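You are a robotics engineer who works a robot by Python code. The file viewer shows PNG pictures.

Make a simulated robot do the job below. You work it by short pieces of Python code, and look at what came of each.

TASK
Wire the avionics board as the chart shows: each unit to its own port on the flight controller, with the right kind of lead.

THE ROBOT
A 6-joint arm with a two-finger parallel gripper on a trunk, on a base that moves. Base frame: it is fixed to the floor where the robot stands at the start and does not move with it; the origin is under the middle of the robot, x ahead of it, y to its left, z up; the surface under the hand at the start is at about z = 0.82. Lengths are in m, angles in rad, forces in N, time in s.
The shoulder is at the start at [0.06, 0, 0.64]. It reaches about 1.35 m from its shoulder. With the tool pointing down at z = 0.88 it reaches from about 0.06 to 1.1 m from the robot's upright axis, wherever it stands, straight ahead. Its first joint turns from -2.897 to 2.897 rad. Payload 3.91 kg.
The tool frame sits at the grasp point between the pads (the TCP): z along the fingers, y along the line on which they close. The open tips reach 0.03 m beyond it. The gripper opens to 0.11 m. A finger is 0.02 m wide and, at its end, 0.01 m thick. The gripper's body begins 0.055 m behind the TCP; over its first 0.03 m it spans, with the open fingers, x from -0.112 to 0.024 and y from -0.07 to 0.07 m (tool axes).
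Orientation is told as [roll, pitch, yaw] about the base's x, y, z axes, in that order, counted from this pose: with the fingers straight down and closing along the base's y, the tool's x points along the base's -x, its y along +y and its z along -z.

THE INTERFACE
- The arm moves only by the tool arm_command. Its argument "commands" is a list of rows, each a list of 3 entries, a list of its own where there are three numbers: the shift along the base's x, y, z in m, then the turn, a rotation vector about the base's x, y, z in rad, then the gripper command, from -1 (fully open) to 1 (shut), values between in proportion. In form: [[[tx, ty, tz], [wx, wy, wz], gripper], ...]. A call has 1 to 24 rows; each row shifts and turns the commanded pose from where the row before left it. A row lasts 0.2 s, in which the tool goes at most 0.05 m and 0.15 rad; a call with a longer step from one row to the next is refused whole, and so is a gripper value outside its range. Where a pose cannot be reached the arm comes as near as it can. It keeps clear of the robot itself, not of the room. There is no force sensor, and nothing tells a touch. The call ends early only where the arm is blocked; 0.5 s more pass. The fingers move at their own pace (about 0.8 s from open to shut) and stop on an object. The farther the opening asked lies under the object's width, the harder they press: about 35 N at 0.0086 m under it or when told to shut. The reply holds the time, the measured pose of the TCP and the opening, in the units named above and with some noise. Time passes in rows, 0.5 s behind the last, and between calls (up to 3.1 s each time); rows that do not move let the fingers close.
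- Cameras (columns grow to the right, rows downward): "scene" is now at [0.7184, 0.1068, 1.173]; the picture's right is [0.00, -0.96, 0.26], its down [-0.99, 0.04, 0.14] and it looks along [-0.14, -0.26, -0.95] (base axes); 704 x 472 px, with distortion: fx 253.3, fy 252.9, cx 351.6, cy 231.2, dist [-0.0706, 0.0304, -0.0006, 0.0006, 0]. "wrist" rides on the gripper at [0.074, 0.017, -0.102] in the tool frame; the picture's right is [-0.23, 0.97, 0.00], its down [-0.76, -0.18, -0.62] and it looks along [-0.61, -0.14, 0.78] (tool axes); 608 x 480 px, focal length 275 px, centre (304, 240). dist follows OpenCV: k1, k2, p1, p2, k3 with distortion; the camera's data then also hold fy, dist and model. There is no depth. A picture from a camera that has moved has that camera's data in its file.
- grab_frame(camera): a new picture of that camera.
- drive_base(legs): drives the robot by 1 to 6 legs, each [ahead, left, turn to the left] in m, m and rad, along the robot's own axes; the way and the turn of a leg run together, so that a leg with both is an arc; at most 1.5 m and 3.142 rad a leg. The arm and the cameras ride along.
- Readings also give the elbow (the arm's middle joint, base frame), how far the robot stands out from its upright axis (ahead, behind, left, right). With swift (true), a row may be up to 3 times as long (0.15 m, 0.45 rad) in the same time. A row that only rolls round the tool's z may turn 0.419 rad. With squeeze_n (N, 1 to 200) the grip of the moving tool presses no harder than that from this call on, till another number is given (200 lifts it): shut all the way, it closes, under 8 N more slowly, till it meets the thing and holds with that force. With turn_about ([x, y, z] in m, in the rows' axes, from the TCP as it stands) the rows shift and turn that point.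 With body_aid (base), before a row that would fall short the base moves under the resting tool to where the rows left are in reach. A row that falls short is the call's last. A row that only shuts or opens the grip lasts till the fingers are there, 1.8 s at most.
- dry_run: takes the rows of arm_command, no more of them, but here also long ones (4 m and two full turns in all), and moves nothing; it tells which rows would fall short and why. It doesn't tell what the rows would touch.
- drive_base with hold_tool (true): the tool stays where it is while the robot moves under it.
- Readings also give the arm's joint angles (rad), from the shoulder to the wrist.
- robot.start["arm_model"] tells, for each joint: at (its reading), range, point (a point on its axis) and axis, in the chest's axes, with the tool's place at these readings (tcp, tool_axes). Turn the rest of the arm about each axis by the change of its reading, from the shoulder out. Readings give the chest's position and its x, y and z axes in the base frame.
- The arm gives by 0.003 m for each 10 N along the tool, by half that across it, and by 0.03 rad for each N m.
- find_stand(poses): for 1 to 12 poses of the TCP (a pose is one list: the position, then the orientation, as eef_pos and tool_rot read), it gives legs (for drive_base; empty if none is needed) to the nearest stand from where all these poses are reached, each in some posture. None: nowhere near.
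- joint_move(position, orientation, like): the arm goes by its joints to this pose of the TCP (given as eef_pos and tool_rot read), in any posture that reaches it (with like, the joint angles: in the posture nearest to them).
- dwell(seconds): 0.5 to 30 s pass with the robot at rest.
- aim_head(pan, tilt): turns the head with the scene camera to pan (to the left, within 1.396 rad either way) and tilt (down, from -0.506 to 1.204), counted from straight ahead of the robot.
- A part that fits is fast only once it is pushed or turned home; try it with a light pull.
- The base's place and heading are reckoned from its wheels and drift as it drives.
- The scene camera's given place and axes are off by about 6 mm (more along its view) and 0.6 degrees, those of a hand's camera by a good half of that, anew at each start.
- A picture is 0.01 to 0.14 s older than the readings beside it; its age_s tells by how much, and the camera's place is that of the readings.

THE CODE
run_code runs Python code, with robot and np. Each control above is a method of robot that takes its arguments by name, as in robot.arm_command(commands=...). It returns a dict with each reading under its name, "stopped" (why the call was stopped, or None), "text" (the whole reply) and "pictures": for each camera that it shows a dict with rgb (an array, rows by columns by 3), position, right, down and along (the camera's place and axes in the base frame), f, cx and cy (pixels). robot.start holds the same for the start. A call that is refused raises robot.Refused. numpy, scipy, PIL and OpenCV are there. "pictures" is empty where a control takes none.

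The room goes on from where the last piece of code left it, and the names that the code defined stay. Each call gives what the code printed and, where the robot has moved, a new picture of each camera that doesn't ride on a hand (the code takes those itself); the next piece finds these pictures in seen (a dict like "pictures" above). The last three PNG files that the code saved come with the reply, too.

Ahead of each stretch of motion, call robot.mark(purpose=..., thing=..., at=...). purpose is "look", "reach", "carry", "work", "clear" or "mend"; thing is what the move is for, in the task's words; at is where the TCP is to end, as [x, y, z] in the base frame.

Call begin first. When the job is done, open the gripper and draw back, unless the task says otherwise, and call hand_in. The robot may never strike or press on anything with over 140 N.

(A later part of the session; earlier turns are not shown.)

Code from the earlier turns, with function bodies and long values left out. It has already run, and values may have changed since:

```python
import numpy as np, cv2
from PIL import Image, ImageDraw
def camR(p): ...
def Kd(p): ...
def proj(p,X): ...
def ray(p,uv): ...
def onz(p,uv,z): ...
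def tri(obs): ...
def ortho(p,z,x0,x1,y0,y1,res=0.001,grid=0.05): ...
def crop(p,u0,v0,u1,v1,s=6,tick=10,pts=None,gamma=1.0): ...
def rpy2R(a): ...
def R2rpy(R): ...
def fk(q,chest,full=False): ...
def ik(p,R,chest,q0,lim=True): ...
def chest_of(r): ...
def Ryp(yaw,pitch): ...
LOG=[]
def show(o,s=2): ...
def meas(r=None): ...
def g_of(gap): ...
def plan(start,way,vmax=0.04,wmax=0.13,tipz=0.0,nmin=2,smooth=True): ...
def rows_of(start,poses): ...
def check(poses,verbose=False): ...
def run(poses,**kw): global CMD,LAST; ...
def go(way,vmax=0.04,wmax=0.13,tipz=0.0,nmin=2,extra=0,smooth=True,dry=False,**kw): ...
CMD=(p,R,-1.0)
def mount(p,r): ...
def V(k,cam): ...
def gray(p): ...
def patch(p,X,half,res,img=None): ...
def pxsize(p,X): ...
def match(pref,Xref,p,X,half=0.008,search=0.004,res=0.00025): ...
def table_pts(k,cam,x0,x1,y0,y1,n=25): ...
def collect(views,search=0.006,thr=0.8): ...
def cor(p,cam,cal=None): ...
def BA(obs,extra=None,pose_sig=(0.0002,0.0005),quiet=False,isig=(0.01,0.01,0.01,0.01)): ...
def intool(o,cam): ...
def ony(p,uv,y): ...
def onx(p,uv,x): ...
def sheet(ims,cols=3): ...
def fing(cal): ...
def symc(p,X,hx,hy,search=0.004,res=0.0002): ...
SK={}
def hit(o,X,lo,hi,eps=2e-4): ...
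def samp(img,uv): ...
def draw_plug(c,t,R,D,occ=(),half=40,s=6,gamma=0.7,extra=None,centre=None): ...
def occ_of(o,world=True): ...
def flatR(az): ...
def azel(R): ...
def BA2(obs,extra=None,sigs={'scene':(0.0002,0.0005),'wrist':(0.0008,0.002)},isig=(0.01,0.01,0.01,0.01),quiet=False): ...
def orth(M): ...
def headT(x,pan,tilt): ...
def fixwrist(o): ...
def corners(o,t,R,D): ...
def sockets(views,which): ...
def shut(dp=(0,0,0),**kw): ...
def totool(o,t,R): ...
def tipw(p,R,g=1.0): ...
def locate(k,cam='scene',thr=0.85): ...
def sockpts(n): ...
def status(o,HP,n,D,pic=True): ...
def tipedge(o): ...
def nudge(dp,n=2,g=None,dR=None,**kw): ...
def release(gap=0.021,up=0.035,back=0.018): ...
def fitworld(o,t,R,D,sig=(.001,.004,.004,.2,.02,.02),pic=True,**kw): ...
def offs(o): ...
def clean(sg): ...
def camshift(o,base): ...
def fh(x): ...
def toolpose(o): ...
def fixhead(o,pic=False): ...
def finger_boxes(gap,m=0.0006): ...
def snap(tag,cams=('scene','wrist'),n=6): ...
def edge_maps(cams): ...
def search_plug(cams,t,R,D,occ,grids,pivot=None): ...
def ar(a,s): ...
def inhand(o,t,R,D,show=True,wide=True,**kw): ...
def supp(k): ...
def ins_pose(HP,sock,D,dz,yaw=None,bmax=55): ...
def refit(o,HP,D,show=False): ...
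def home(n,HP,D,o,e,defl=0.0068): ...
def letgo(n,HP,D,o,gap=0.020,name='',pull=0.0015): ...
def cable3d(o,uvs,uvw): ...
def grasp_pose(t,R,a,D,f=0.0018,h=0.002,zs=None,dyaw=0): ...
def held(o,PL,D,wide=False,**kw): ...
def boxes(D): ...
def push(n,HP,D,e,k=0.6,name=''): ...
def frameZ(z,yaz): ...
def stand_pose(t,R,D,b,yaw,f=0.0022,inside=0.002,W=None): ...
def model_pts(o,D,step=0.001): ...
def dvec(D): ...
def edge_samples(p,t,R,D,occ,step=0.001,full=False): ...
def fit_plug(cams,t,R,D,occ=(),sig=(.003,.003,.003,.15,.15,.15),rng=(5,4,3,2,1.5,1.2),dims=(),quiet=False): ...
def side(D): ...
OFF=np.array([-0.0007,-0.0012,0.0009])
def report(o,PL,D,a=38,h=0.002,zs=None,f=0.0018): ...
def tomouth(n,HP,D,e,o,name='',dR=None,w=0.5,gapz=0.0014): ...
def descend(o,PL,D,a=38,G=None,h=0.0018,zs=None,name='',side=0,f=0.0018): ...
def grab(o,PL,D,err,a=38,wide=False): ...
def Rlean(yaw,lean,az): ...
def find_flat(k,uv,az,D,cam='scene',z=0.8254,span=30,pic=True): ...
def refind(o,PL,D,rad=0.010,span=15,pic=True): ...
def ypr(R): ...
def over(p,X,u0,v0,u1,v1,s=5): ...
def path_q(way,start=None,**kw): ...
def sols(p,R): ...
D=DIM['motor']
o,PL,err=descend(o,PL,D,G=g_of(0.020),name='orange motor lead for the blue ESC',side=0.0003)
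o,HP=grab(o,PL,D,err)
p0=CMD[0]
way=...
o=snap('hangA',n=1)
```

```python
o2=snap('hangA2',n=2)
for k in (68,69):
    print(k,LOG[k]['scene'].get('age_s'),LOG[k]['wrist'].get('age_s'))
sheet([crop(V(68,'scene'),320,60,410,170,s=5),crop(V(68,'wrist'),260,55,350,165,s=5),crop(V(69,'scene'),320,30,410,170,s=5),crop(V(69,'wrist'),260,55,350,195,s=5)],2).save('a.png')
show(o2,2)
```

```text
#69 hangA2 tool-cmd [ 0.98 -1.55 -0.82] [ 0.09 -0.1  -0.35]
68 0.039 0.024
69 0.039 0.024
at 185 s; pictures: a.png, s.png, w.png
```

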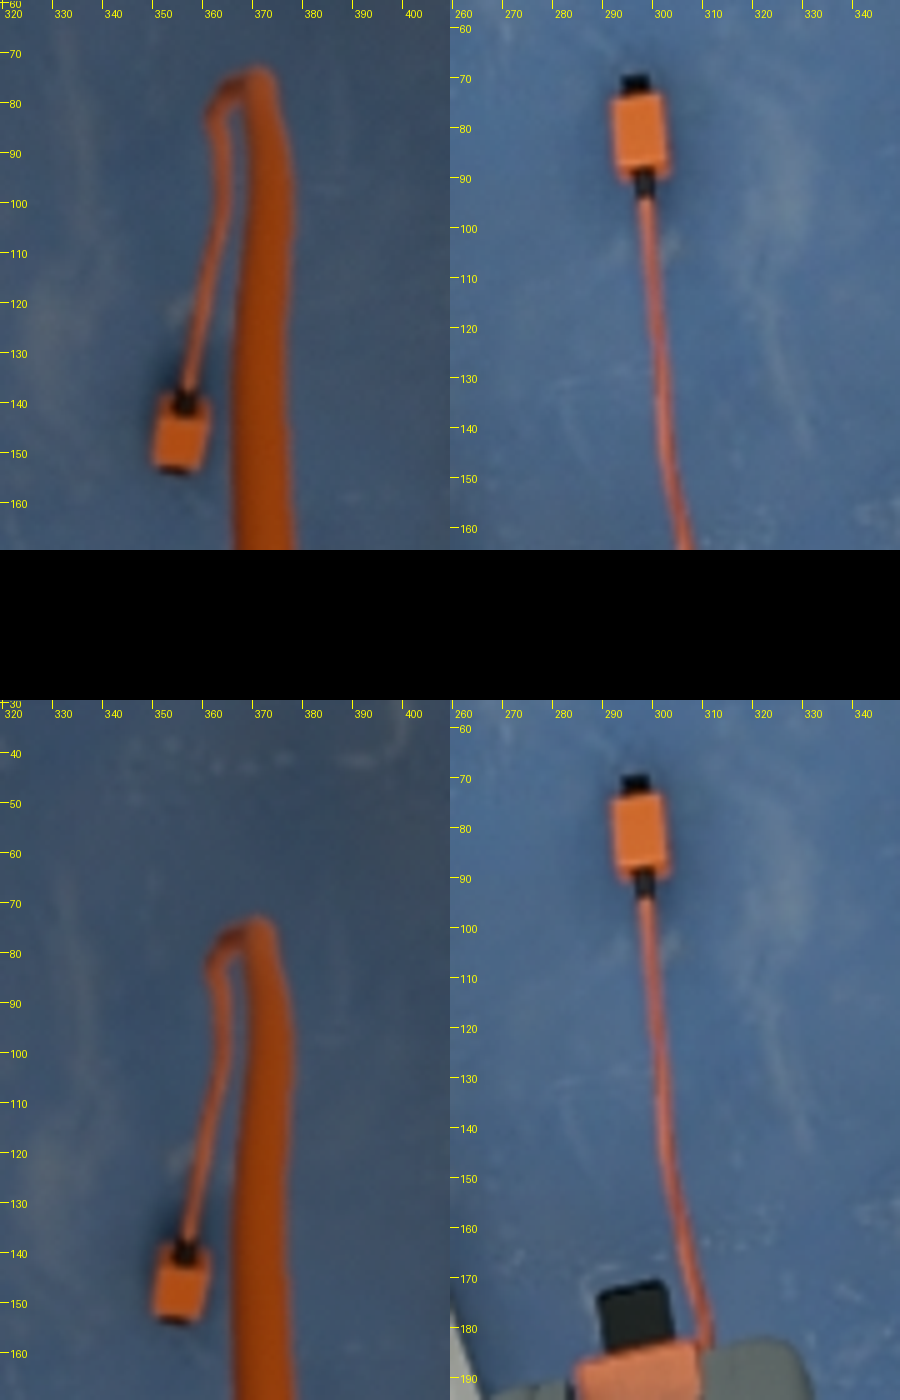

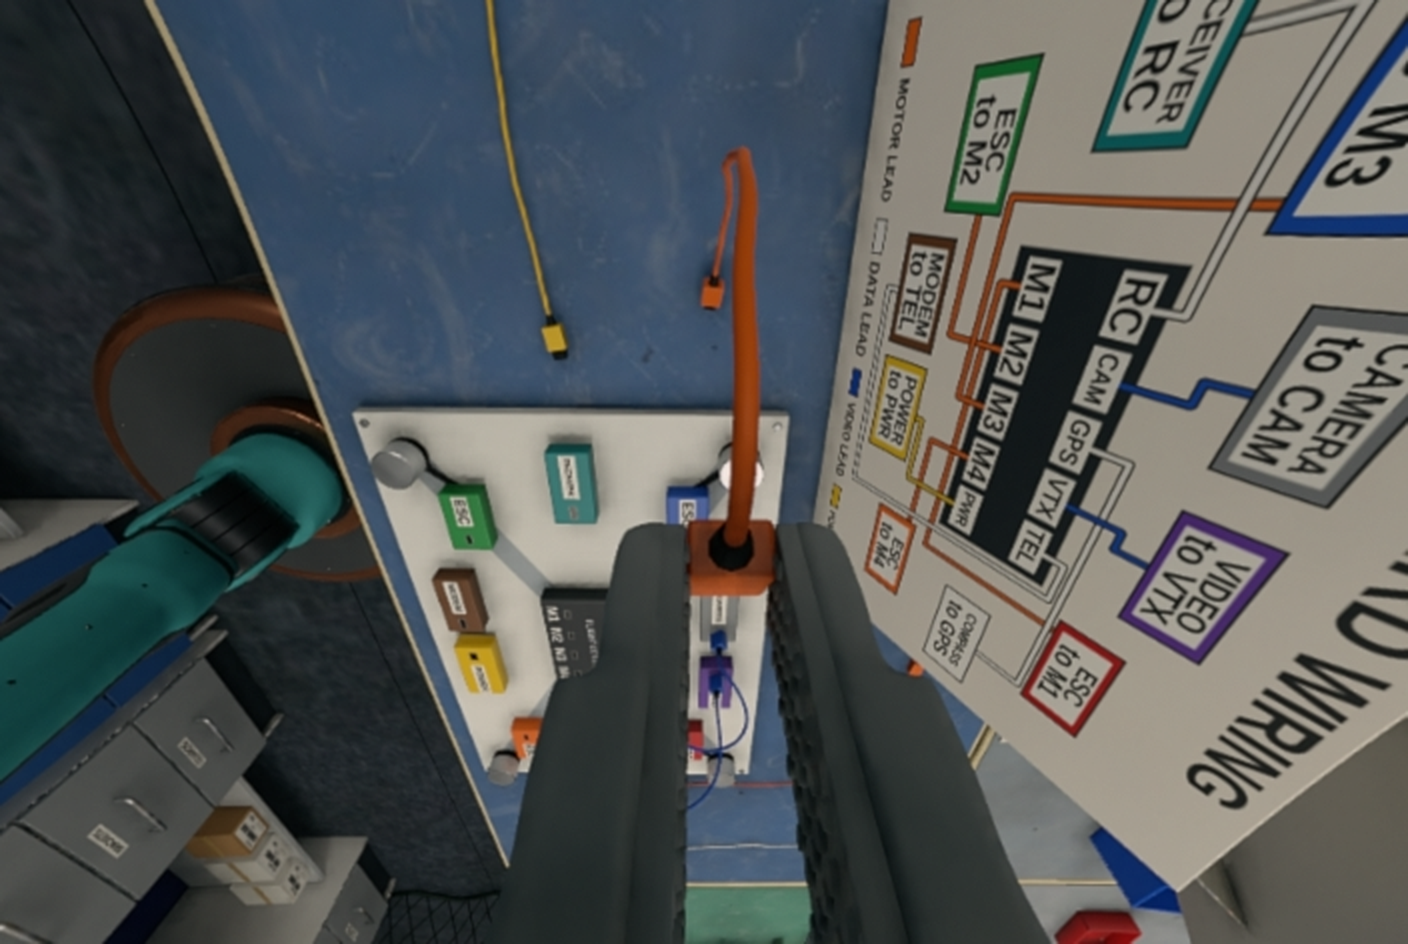

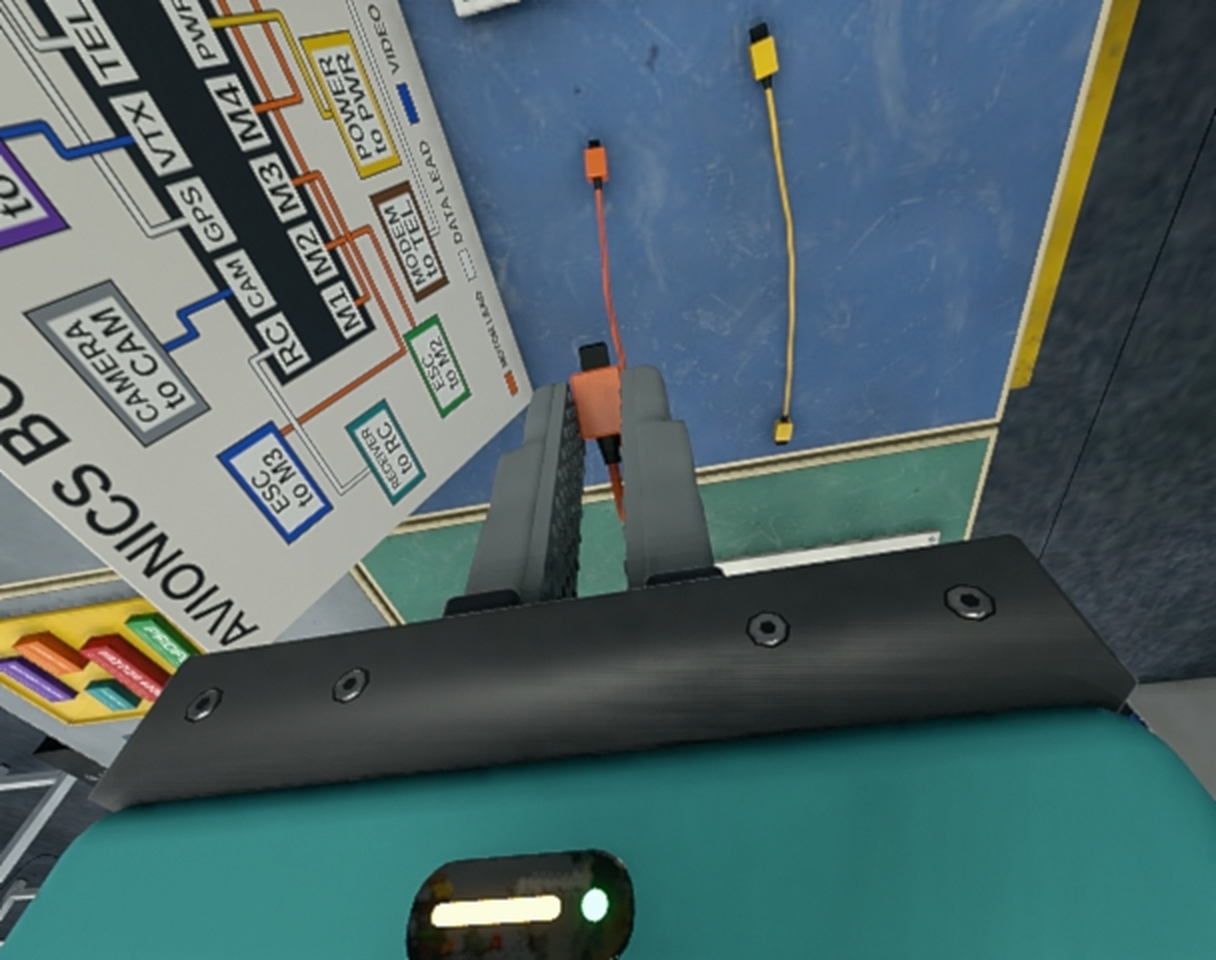

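```python
print(tri([(V(69,'scene'),(356.7,138)),(V(69,'wrist'),(298.7,94))]))
print(tri([(V(69,'scene'),(354,153.5)),(V(69,'wrist'),(296.5,70))]))
print(cable3d(o2,[(357,135),(360,120),(363,105),(363,92),(362,82)],[(299,95),(301,125),(303,148),(307,165),(311,183),(315,200)]).round(3))
t,R=toolpose(o2); print(t+R@HP[0])
```

```text
(array([0.61118525, 0.16804058, 0.84298322]), [array([0.14, 0.01]), array([ 0.14, -0.02])])
(array([0.60822698, 0.14260015, 0.82125175]), [array([0.21, 0.02]), array([ 0.22, -0.04])])
[[0.605 0.204 1.047 0.132]
 [0.615 0.191 0.849 0.063]
 [0.613 0.214 0.958 0.021]
 [0.612 0.225 0.966 0.07 ]
 [0.61  0.231 0.996 0.066]]
[0.60554486 0.161585   1.12240298]
at 185 s; pictures: none, as the robot has not moved
```

```python
pi_,Ri=ins_pose(HP,SK['uBLUE'],D,0.011)
way=[tipw([0.602,0.225,1.158],Ryp(90,0)),tipw([0.60,0.195,1.135],Ryp(88,-2)),tipw([0.598,0.10,1.05],Ryp(70,-15)),tipw([0.593,0.0,0.96],Ryp(30,-38)),(pi_-OFF+[0,0.003,0.03],Ryp(3,-50),1.0),(pi_-OFF,Ri,1.0)]
go(way,tipz=0.03,vmax=0.025,extra=1)
o=snap('hoverBLUE'); HP=refit(o,HP,D); e=status(o,HP,'uBLUE',D); show(o,1)
```

```text
rows 23 margin [2.32 1.38 0.45 1.94 0.04 1.9 ] maxstep [0.03 0.05 0.11 0.35 0.12 0.43] end [-0.3  -0.06  0.    2.12 -0.92  0.32  1.1 ]
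t 190.3 err mm [-2.1  0.4 -0.1] deg [ 0.14 -0.09 -0.54] gap 0.0128 q [-0.305, -0.07, 0.0, 2.119, -0.934, 0.332, 1.119]
#70 hoverBLUE tool-cmd [-0.61 -2.21  1.11] [ 0.19 -0.07 -0.48]
fit n [41, 49] rms 0.36 move [ 0.3 -0.1 -0.3] [0.  1.2 0. ] sd [0.08 0.08 0.08] [0.2 0.3 0.5] 
in hand [ 6.91  0.41 36.33] angle 53.7 tip [12.96  0.4  40.78]
tip - socket mm [-0.37 -1.15 11.51] axis lean deg [-1.2  0.2] yaw -0.8
at 190 s; pictures: scene, a.png, s.png, w.png
```

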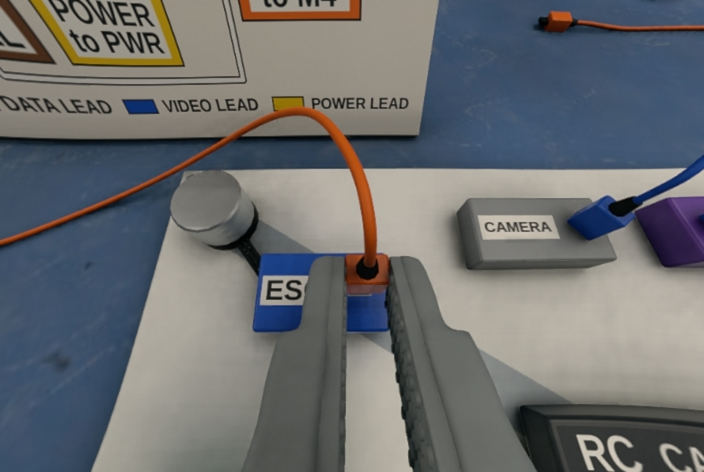

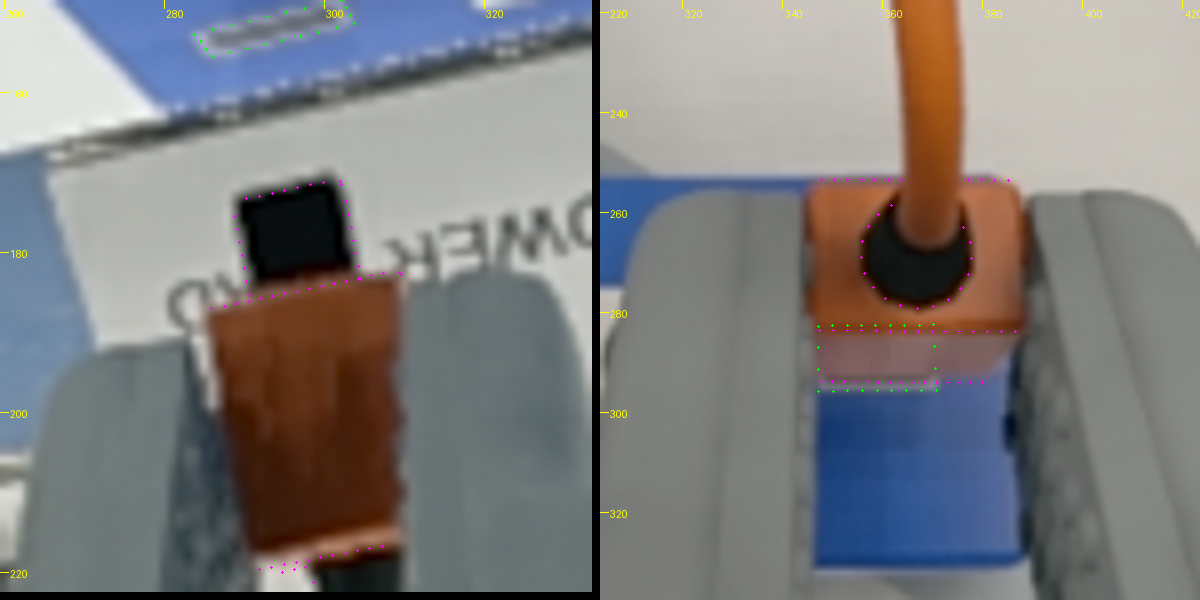

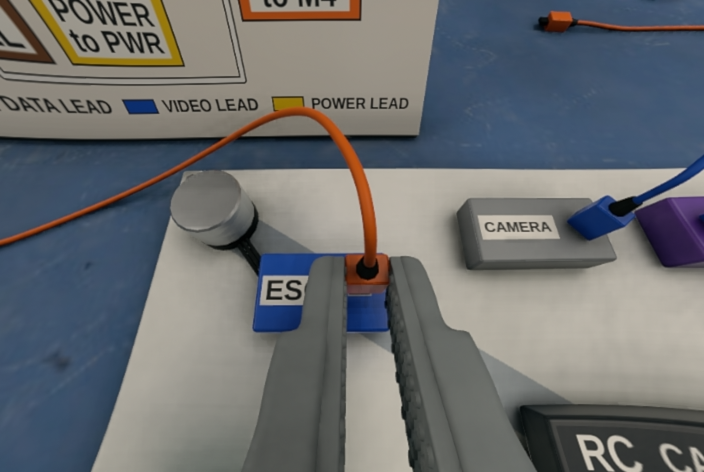

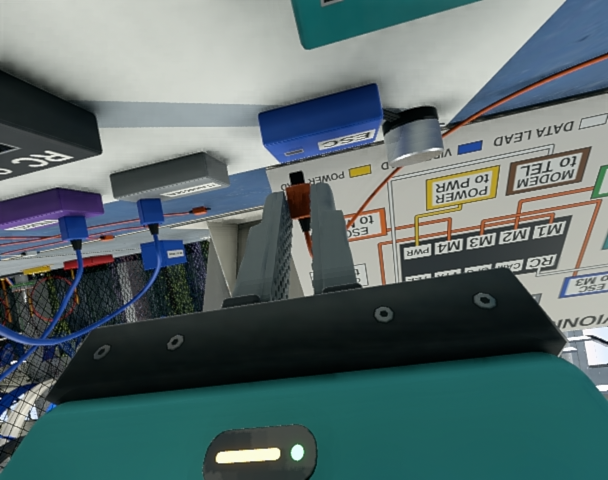

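```python
nm='orange motor lead, blue ESC plug'
o,e=tomouth('uBLUE',HP,D,e+[0,0.0002,0],o,name=nm,dR=[0,0,0.008])
```

```text
t 191.3 err mm [-1.1 -2.3  1.7] deg [ 0.17 -0.03 -0.5 ] gap 0.0128 q [-0.302, -0.063, 0.0, 2.129, -0.958, 0.312, 1.14]
#71 mouthuBLUE tool-cmd [-0.11 -3.28  2.13] [ 0.22  0.   -0.46]
tip - socket mm [ 0.5  -1.55  2.49] axis lean deg [-1.2  0.2] yaw -0.3
at 191 s; pictures: scene, a.png
```

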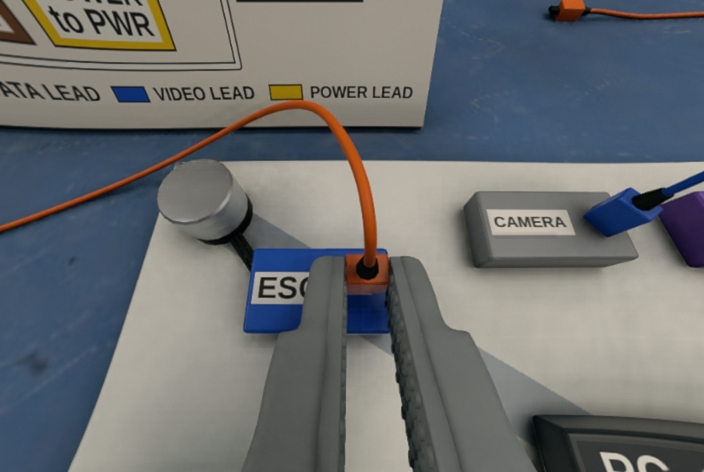

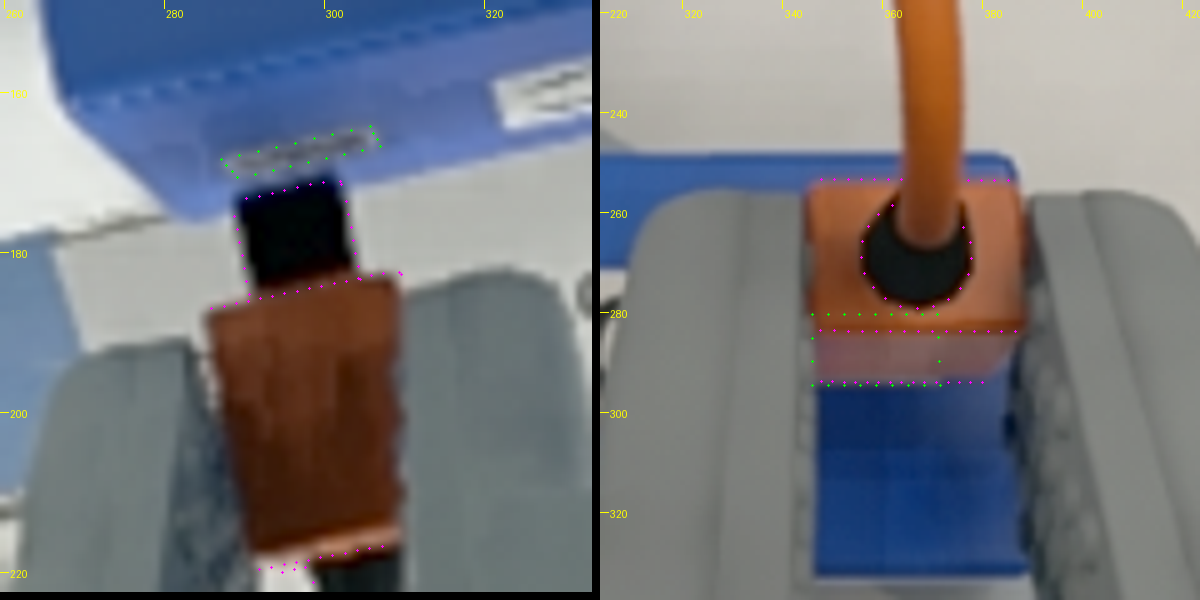

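```python
D['nl']=0.0079
nudge([-0.0003,0.0012,-0.0007],n=1)
o=snap('mouthBLUE2',n=4); e=status(o,HP,'uBLUE',D)
```

```text
t 192.5 err mm [-1.8 -2.6  0.6] deg [ 0.1  -0.03 -0.47] gap 0.0128 q [-0.304, -0.063, 0.0, 2.129, -0.965, 0.314, 1.147]
#72 mouthBLUE2 tool-cmd [-0.2  -3.37  1.93] [ 0.15 -0.   -0.44]
tip - socket mm [ 0.1  -0.47  1.19] axis lean deg [-1.2  0.2] yaw -0.3
at 193 s; pictures: scene, a.png
```

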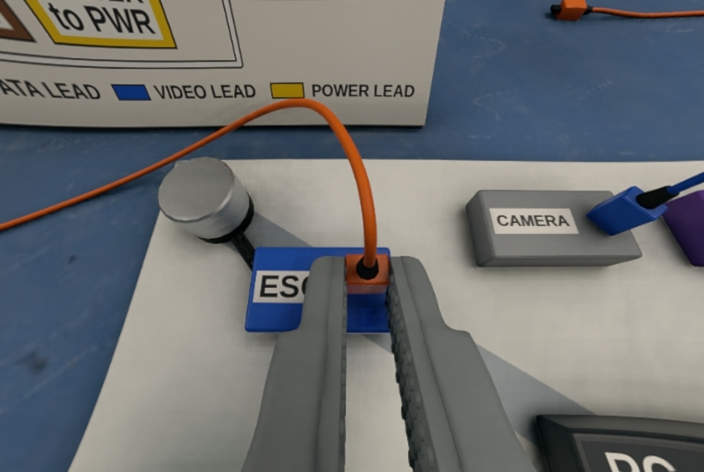

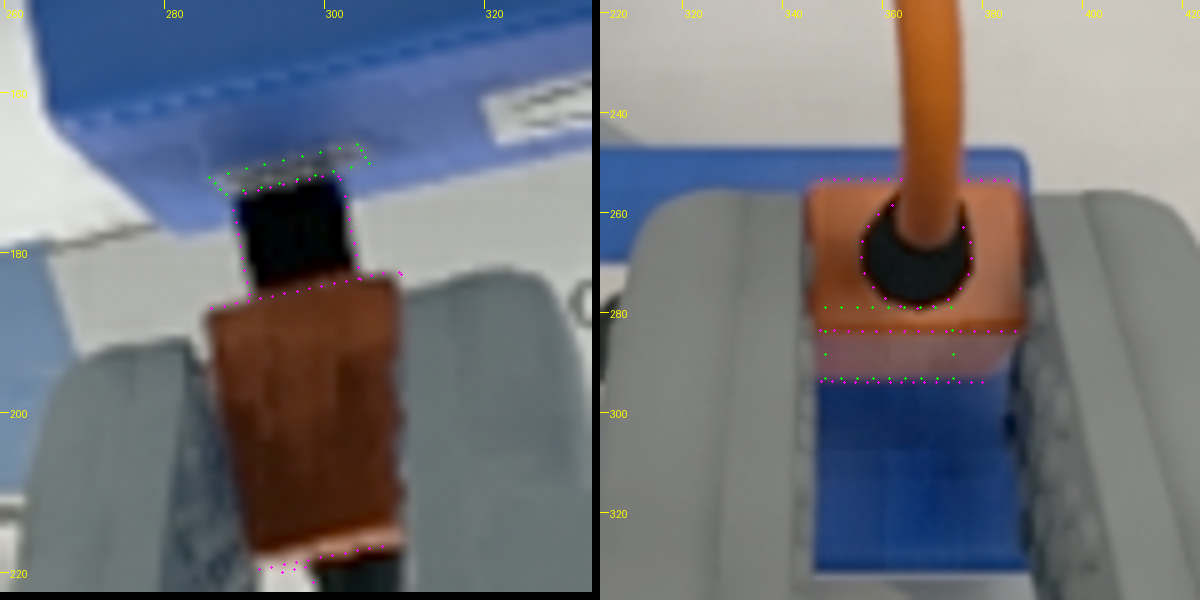

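```python
o,e,ok=push('uBLUE',HP,D,e,k=0.5,name=nm); print(ok)
```

```text
t 193.5 err mm [-1.8 -1.7  4.2] deg [ 0.21 -0.15 -0.57] gap 0.0128 q [-0.307, -0.058, 0.0, 2.138, -1.012, 0.307, 1.196]
#73 enteruBLUE tool-cmd [-0.81 -2.86  4.38] [ 0.18 -0.3  -0.5 ]
tip - socket mm [-0.37  0.26 -3.22] axis lean deg [-0.9  0.2] yaw -0.3
t 194.5 err mm [-1.2 -1.9  7.3] deg [ 0.16 -0.72 -0.44] gap 0.0128 q [-0.307, -0.054, 0.0, 2.145, -1.066, 0.3, 1.251]
#74 homeuBLUE tool-cmd [-1.05 -2.8   7.93] [ 0.14 -0.69 -0.47]
tip - socket mm [-0.38  0.31 -7.9 ] axis lean deg [-0.5  0.1] yaw -0.3
True
at 195 s; pictures: scene, a.png
```

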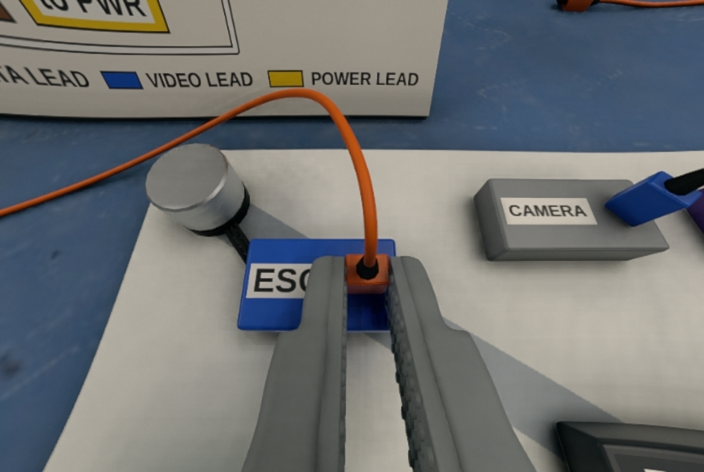

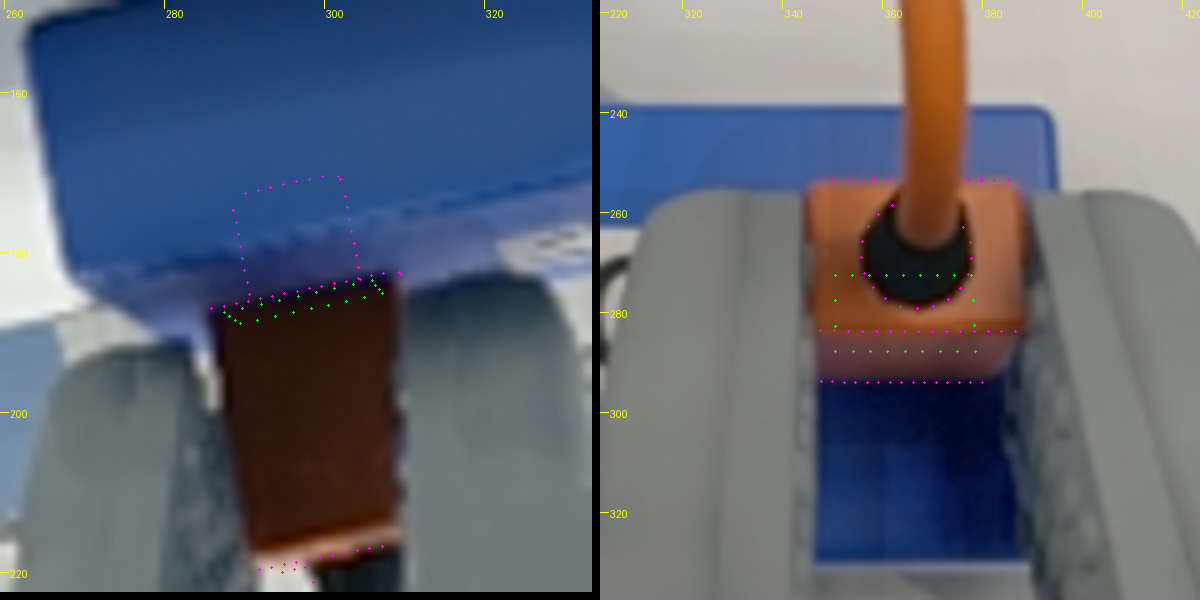

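```python
out=letgo('uBLUE',HP,D,o,gap=0.021,name=nm)
G=g_of(0.024)
if out is not None:
    robot.mark(purpose='reach',thing="other plug of the blue ESC's motor lead",at=[0.60,0.23,0.85])
    go([out,tipw([0.545,0.04,0.97],Ryp(-25,-25),G),tipw([0.575,0.18,0.95],Ryp(-68,12),G),tipw([0.60,0.235,0.895],Ryp(-90,33),G)],tipz=0.03,extra=1)
    o=snap('hoverAb'); show(o,1)
```

```text
t 195.3 err mm [-0.7 -1.8 -0.6] deg [ 0.04  0.37 -0.51] gap 0.0128 q [-0.307, -0.054, 0.0, 2.14, -1.0, 0.309, 1.185]
#75 pulluBLUE tool-cmd [-0.54 -2.78 -0.08] [ 0.07  0.24 -0.51]
tip - socket mm [-0.43  0.27 -7.88] axis lean deg [-1.5  0.1] yaw -0.3
t 195.8 err mm [ 0.3 -1.2  0.4] deg [-0.   -0.14 -0.5 ] gap 0.021 q [-0.307, -0.054, 0.0, 2.138, -1.025, 0.309, 1.21]
rows 20 margin [2.38 1.36 0.43 1.84 0.56 1.22] maxstep [0.04 0.05 0.09 0.16 0.18 0.14] end [-0.42  0.29  0.    1.55  0.59  1.11  1.78]
t 200.4 err mm [ 2.1 -0.8  2.3] deg [-0.05  0.43 -0.42] gap 0.0237 q [-0.415, 0.286, 0.0, 1.55, 0.583, 1.121, 1.791]
#76 hoverAb tool-cmd [ 1.61 -2.49  1.2 ] [-0.18  0.45 -0.33]
at 200 s; pictures: scene, s.png, w.png
```

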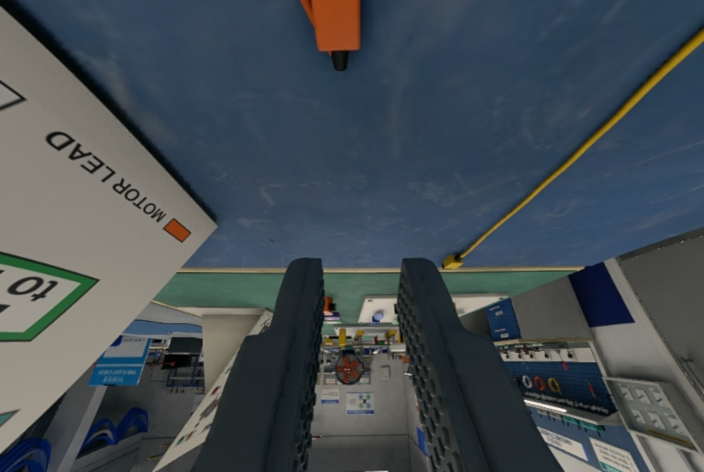

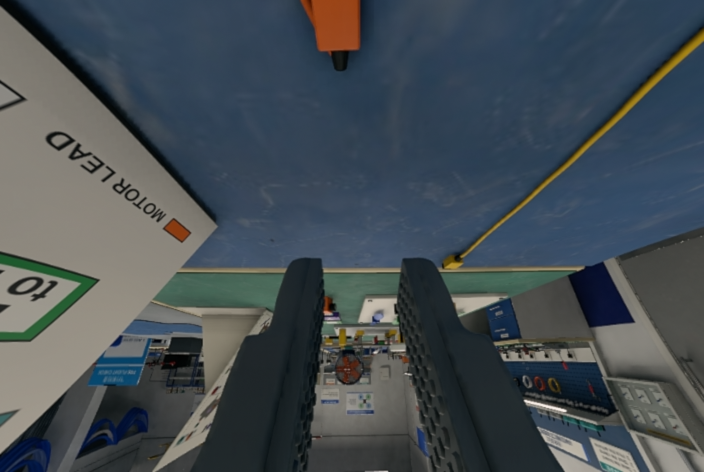

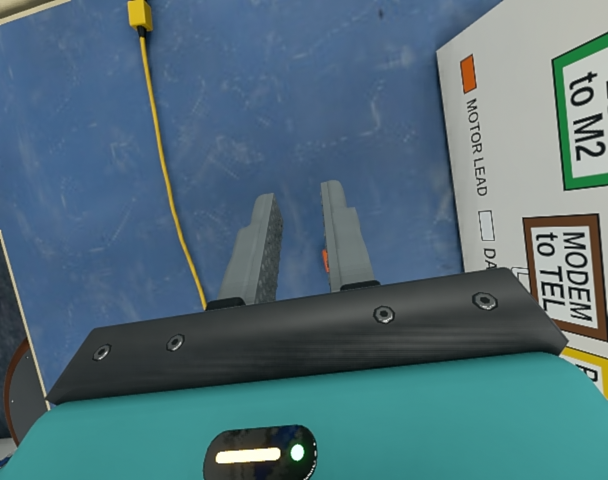

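```python
p=V(76,'scene'); print(onz(p,[(339,50)],0.8343),onz(p,[(340,69)],0.831))
Ds=side(D); c=onz(p,[(339,50)],0.8343)[0]; c[2]=0.8274
PL=refind(o,(c,flatR(90)),Ds,rad=0.004,span=20,pic=False)
sheet([draw_plug(V(76,'scene'),*PL,Ds,occ_of(o),half=60,s=5,centre=PL[0]+[0,0.008,0.005]),crop(V(76,'wrist'),280,200,380,300,s=6)],2).save('a.png')
# where the cable ran, from the insertion pictures
print(cable3d(LOG[74],[(372,220),(360,150),(330,103),(290,93),(230,122),(150,157),(70,190),(5,212)],[(340,235),(365,200),(395,165),(445,132),(500,100),(560,70),(607,55)]).round(3))
Image.fromarray(LOG[74]['wrist']['rgb']).save('b.png')
```

```text
[[0.60812207 0.19229056 0.8343    ]] [[0.60811408 0.20012042 0.831     ]]
fit n [21, 46] rms 0.26 move [-0.7 -0.3  0.2] [1.5 0.1 0.5] sd [0.81 0.08 0.44] [0.3 0.9 0.4] 
plug [607.  192.7 826.7] [89.5  0.1 -0.5]
[[ 0.6   -0.051  0.882 31.786]
 [ 0.625 -0.048  0.882 23.115]
 [ 0.646 -0.038  0.882  7.059]
 [ 0.668 -0.02   0.87   0.195]
 [ 0.695  0.029  0.83   0.485]
 [ 0.691  0.099  0.803  0.36 ]
 [ 0.672  0.161  0.791  0.521]
 [ 0.641  0.157  0.815 25.026]]
at 200 s; pictures: a.png, b.png
```

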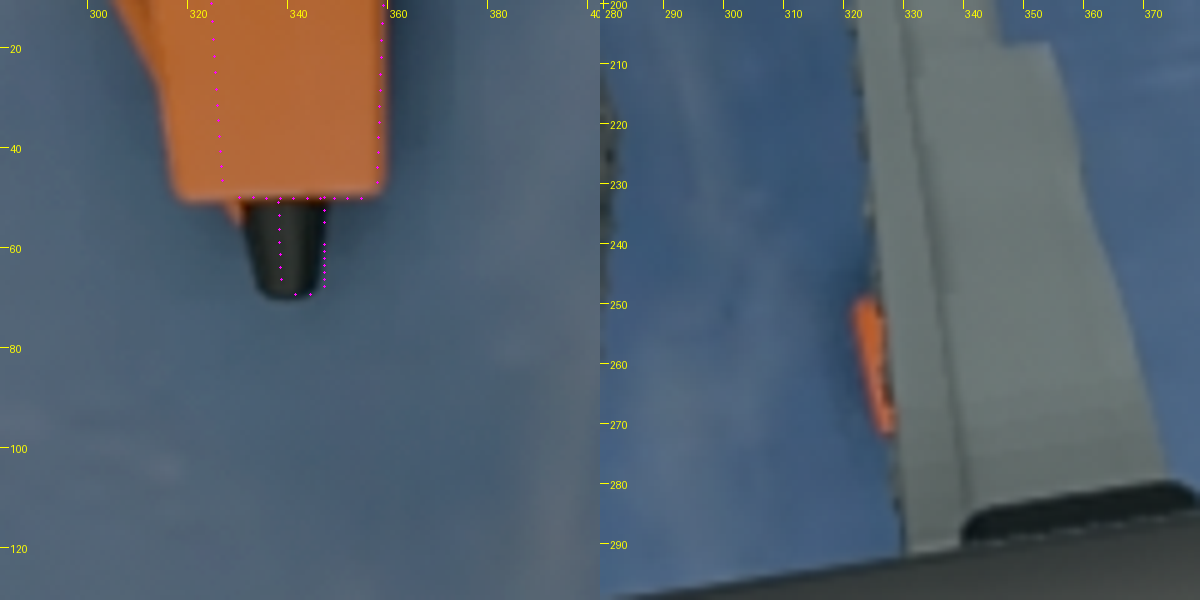

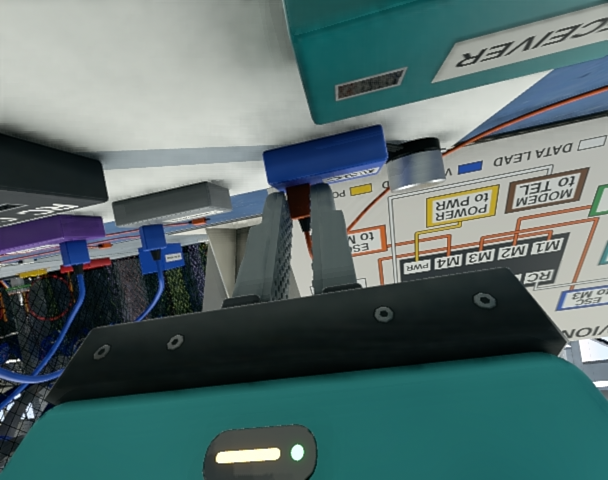

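```python
print(tri([(V(76,'scene'),(359.3,49)),(V(76,'wrist'),(321.3,249.3))]))
o3=snap('hoverAb2',n=12)
sheet([crop(V(77,'scene'),290,0,390,85,s=9,gamma=0.8),crop(V(77,'wrist'),300,235,350,290,s=12)],2).save('a.png')
print(cor(o3['scene'],'scene')['position'])
```

```text
(array([0.60162602, 0.19541071, 0.82736402]), [array([-0.48, -0.06]), array([-0.2 ,  0.02])])
#77 hoverAb2 tool-cmd [ 1.61 -2.49  1.2 ] [-0.18  0.45 -0.33]
[0.60529147 0.14965346 0.92040997]
at 200 s; pictures: a.png
```

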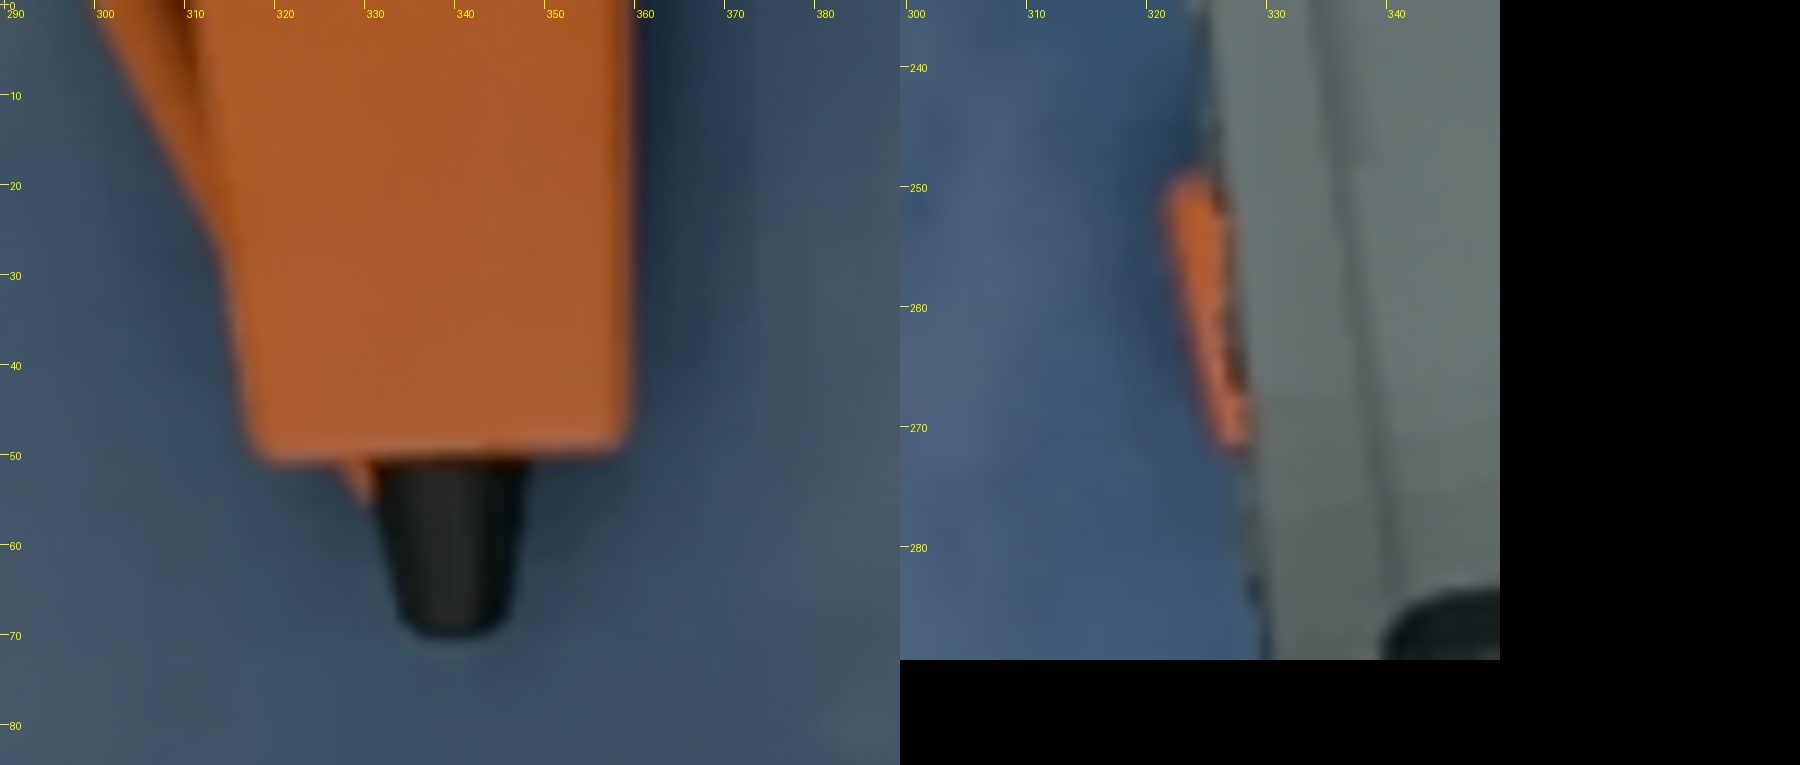

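```python
c=onz(V(77,'scene'),[(338.3,50)],0.8301)[0]; c[2]=0.8253; print(c)
t,R=fitworld(o3,c+[0,-0.0179,0],flatR(-90),D,sig=(.0003,.003,.003,.1,.01,.01),pic=False)
PL=(t,flatR(azel(R)[0]))
draw_plug(V(77,'scene'),*PL,D,occ_of(o3),half=60,s=5,centre=PL[0]+[0,0.022,0.005]).save('b.png')
pg,Rg=grasp_pose(*PL,38,D); yw=ypr(Rg)[0]; print(pg,yw)
way=[tipw([0.575,0.22,0.915],Ryp(-45,22),G),tipw([0.565,0.205,0.92],Ryp(0,18),G),tipw([0.585,0.195,0.905],Ryp(50,26),G),(pg+[0,0,0.04]-OFF,Rg,G)]
robot.mark(purpose='reach',thing="other plug of the blue ESC's motor lead",at=[float(v) for v in pg])
go(way,tipz=0.03,wmax=0.145,extra=1)
o=snap('hoverAc'); PL=refind(o,PL,D,rad=0.004,span=9)
```

```text
[0.60849089 0.19436886 0.8253    ]
fit n [17, 63] rms 0.27 move [-0.1 -0.3 -0.1] [ 1.   0.  -0.3] sd [0.21 0.04 0.11] [0.3 0.6 0.4] 
plug [608.8 176.6 825.2] [-89.    0.    0.3]
[0.60843969 0.20416919 0.85136639] 91.0
rows 25 margin [2.21 1.54 1.02 2.28 0.12 1.21] maxstep [0.02 0.02 0.04 0.08 0.08 0.14] end [-0.65  0.51  0.    1.29 -0.53  1.75 -0.92]
t 206.1 err mm [-1.1 -0.6  1.1] deg [ 0.02 -0.18 -0.1 ] gap 0.0237 q [-0.651, 0.506, 0.0, 1.293, -0.525, 1.749, -0.911]
#78 hoverAc tool-cmd [ 0.07 -1.11  0.55] [ 0.02 -0.13 -0.18]
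fit n [108, 111] rms 0.31 move [-0.1 -0.4  0.1] [ 0.9 -0.9  0.6] sd [0.07 0.06 0.07] [0.2 0.3 0.5] 
plug [609.  176.9 825.2] [-88.1  -0.9  -0.6]
at 206 s; pictures: scene, b.png, a.png
```

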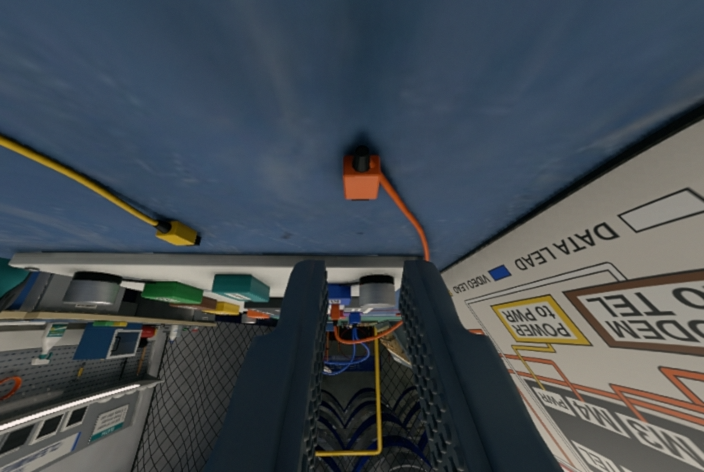

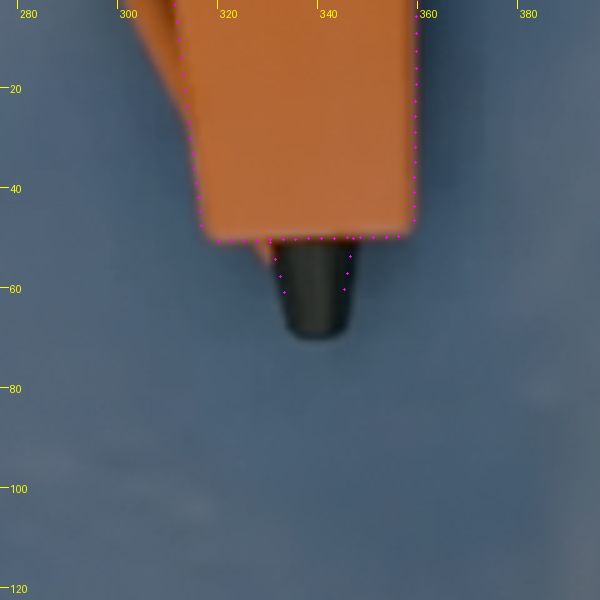

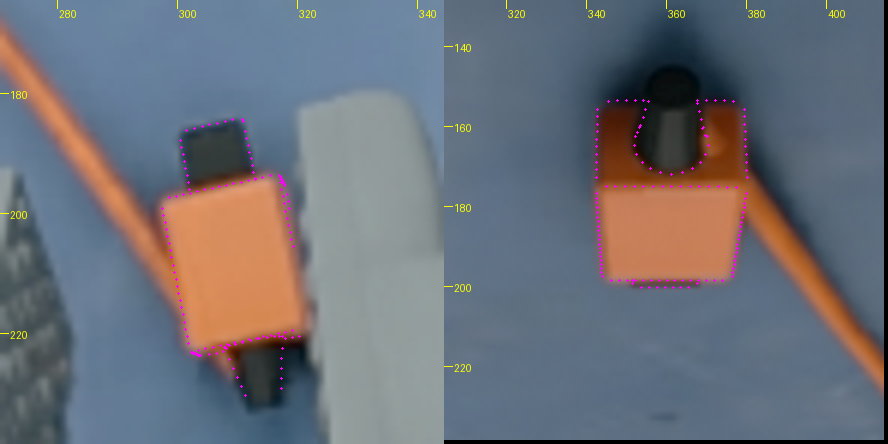

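```python
PL=(PL[0],flatR(azel(PL[1])[0])); nm='orange motor lead, M3 plug'
o,PL,err=descend(o,PL,D,name=nm)
if np.abs(err).max()<0.003: o,HP=grab(o,PL,D,err)
```

```text
rows 4 margin [2.21 1.54 1.22 2.34 0.26 2.09] maxstep [0.   0.01 0.02 0.   0.02 0.01] end [-0.65  0.52  0.    1.35 -0.53  1.68 -0.89]
t 207.3 err mm [-1.4 -0.5  0.9] deg [-0.16 -0.14 -0.52] gap 0.0237 q [-0.651, 0.515, 0.0, 1.351, -0.525, 1.686, -0.885]
#79 down tool-cmd [ 0.03 -2.12  1.02] [-0.04 -0.14 -0.55]
fit n [127, 93] rms 0.33 move [ 0.2 -0.1  0.1] [0.2 0.2 0. ] sd [0.06 0.06 0.05] [0.2 0.2 0.4] 
plug [609.2 176.8 825.3] [-87.9   0.2  -0. ]
c1: s 1.7 depth 7.9 side 0.0 | c2 behind front 0.9 | z of c1 822.2
off [ 0.4 -0.8  0. ] yaw off -0.7
t 208.0 err mm [ 0.4 -1.6 -0.6] deg [-0.04 -0.09  0.02] gap 0.0128 q [-0.653, 0.517, 0.0, 1.351, -0.529, 1.682, -0.89]
#80 shut tool-cmd [ 0.92 -1.96  0.38] [-0.09 -0.08 -0.05]
expected angle 52.1 [ 6.1  0.  36.9]
fit n [55, 44] rms 0.27 move [ 0.1  0.3 -0.2] [ 0.4 -0.9 -0.5] sd [0.06 0.08 0.06] [0.3 0.3 0.5] 
in hand [ 6.05  0.26 36.66] angle 51.3 side tilt -0.3 twist -0.5 tip [12.22  0.21 41.6 ]
c1: s 1.1 depth 8.9 side -0.0 | c2 behind front 1.6 | z of c1 821.6
at 208 s; pictures: scene, a.png
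```

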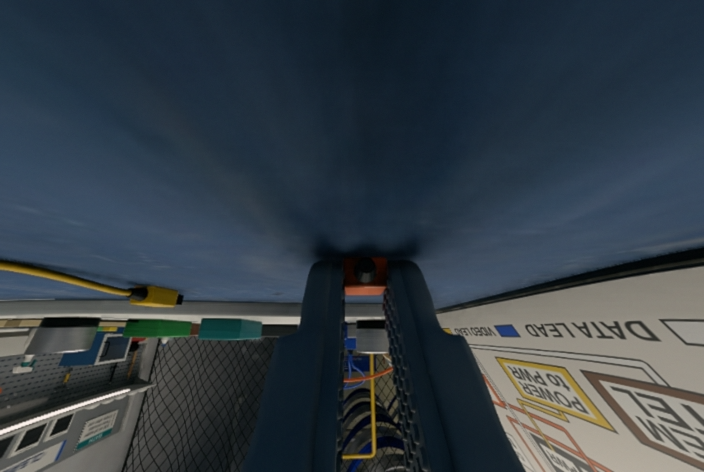

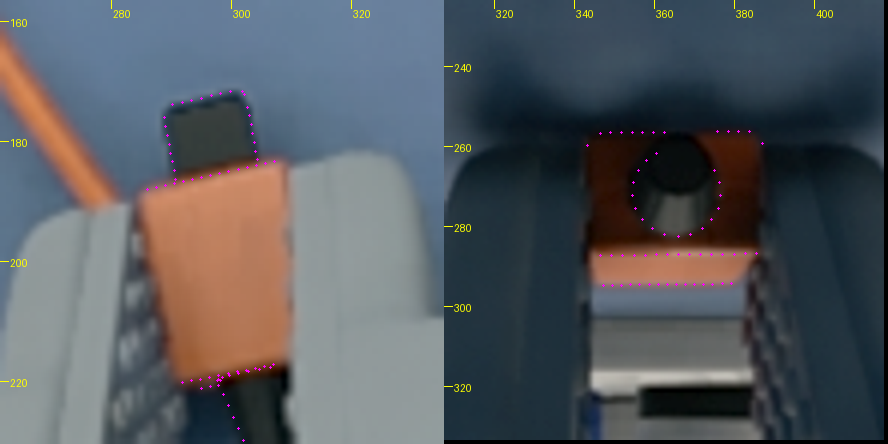

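```python
pi_,Ri=ins_pose(HP,SK['M3'],D,0.013); p0=CMD[0]
way=[(p0+[0,-0.003,0.03],CMD[1],1.0),tipw([0.585,0.13,0.985],Ryp(55,20)),tipw([0.545,-0.01,1.10],Ryp(15,-5)),tipw([0.485,-0.14,1.045],Ryp(8,-33)),tipw([0.462,-0.193,0.94],Ryp(1,-48)),(pi_-OFF,Ri,1.0)]
robot.mark(purpose='carry',thing=nm,at=[float(v) for v in ins_pose(HP,SK['M3'],D,0)[0]])
go(way,tipz=0.03,vmax=0.03,extra=1)
o=snap('hoverM3'); HP=refit(o,HP,D); e=status(o,HP,'M3',D); Image.fromarray(o['wrist']['rgb']).save('w.png')
```

```text
rows 28 margin [2.21 1.11 0.24 2.33 0.14 2.1 ] maxstep [0.04 0.07 0.1  0.07 0.13 0.09] end [-0.02 -0.32  0.    2.33 -0.13  0.24  0.16]
t 215.8 err mm [ 0.  -1.5  0.3] deg [ 0.28 -0.12 -0.02] gap 0.0128 q [-0.019, -0.316, 0.0, 2.325, -0.134, 0.237, 0.161]
#81 hoverM3 tool-cmd [ 0.78 -2.88  1.1 ] [ 0.26 -0.2  -0.02]
fit n [44, 51] rms 0.29 move [ 0.2  0.  -0.5] [ 0.1  1.2 -0. ] sd [0.07 0.07 0.08] [0.2 0.3 0.4] 
in hand [ 5.76  0.31 36.17] angle 52.5 tip [12.02  0.25 40.98]
tip - socket mm [ 1.23 -1.5  13.83] axis lean deg [-1.1 -0.2] yaw 0.5
at 216 s; pictures: scene, a.png, w.png
```

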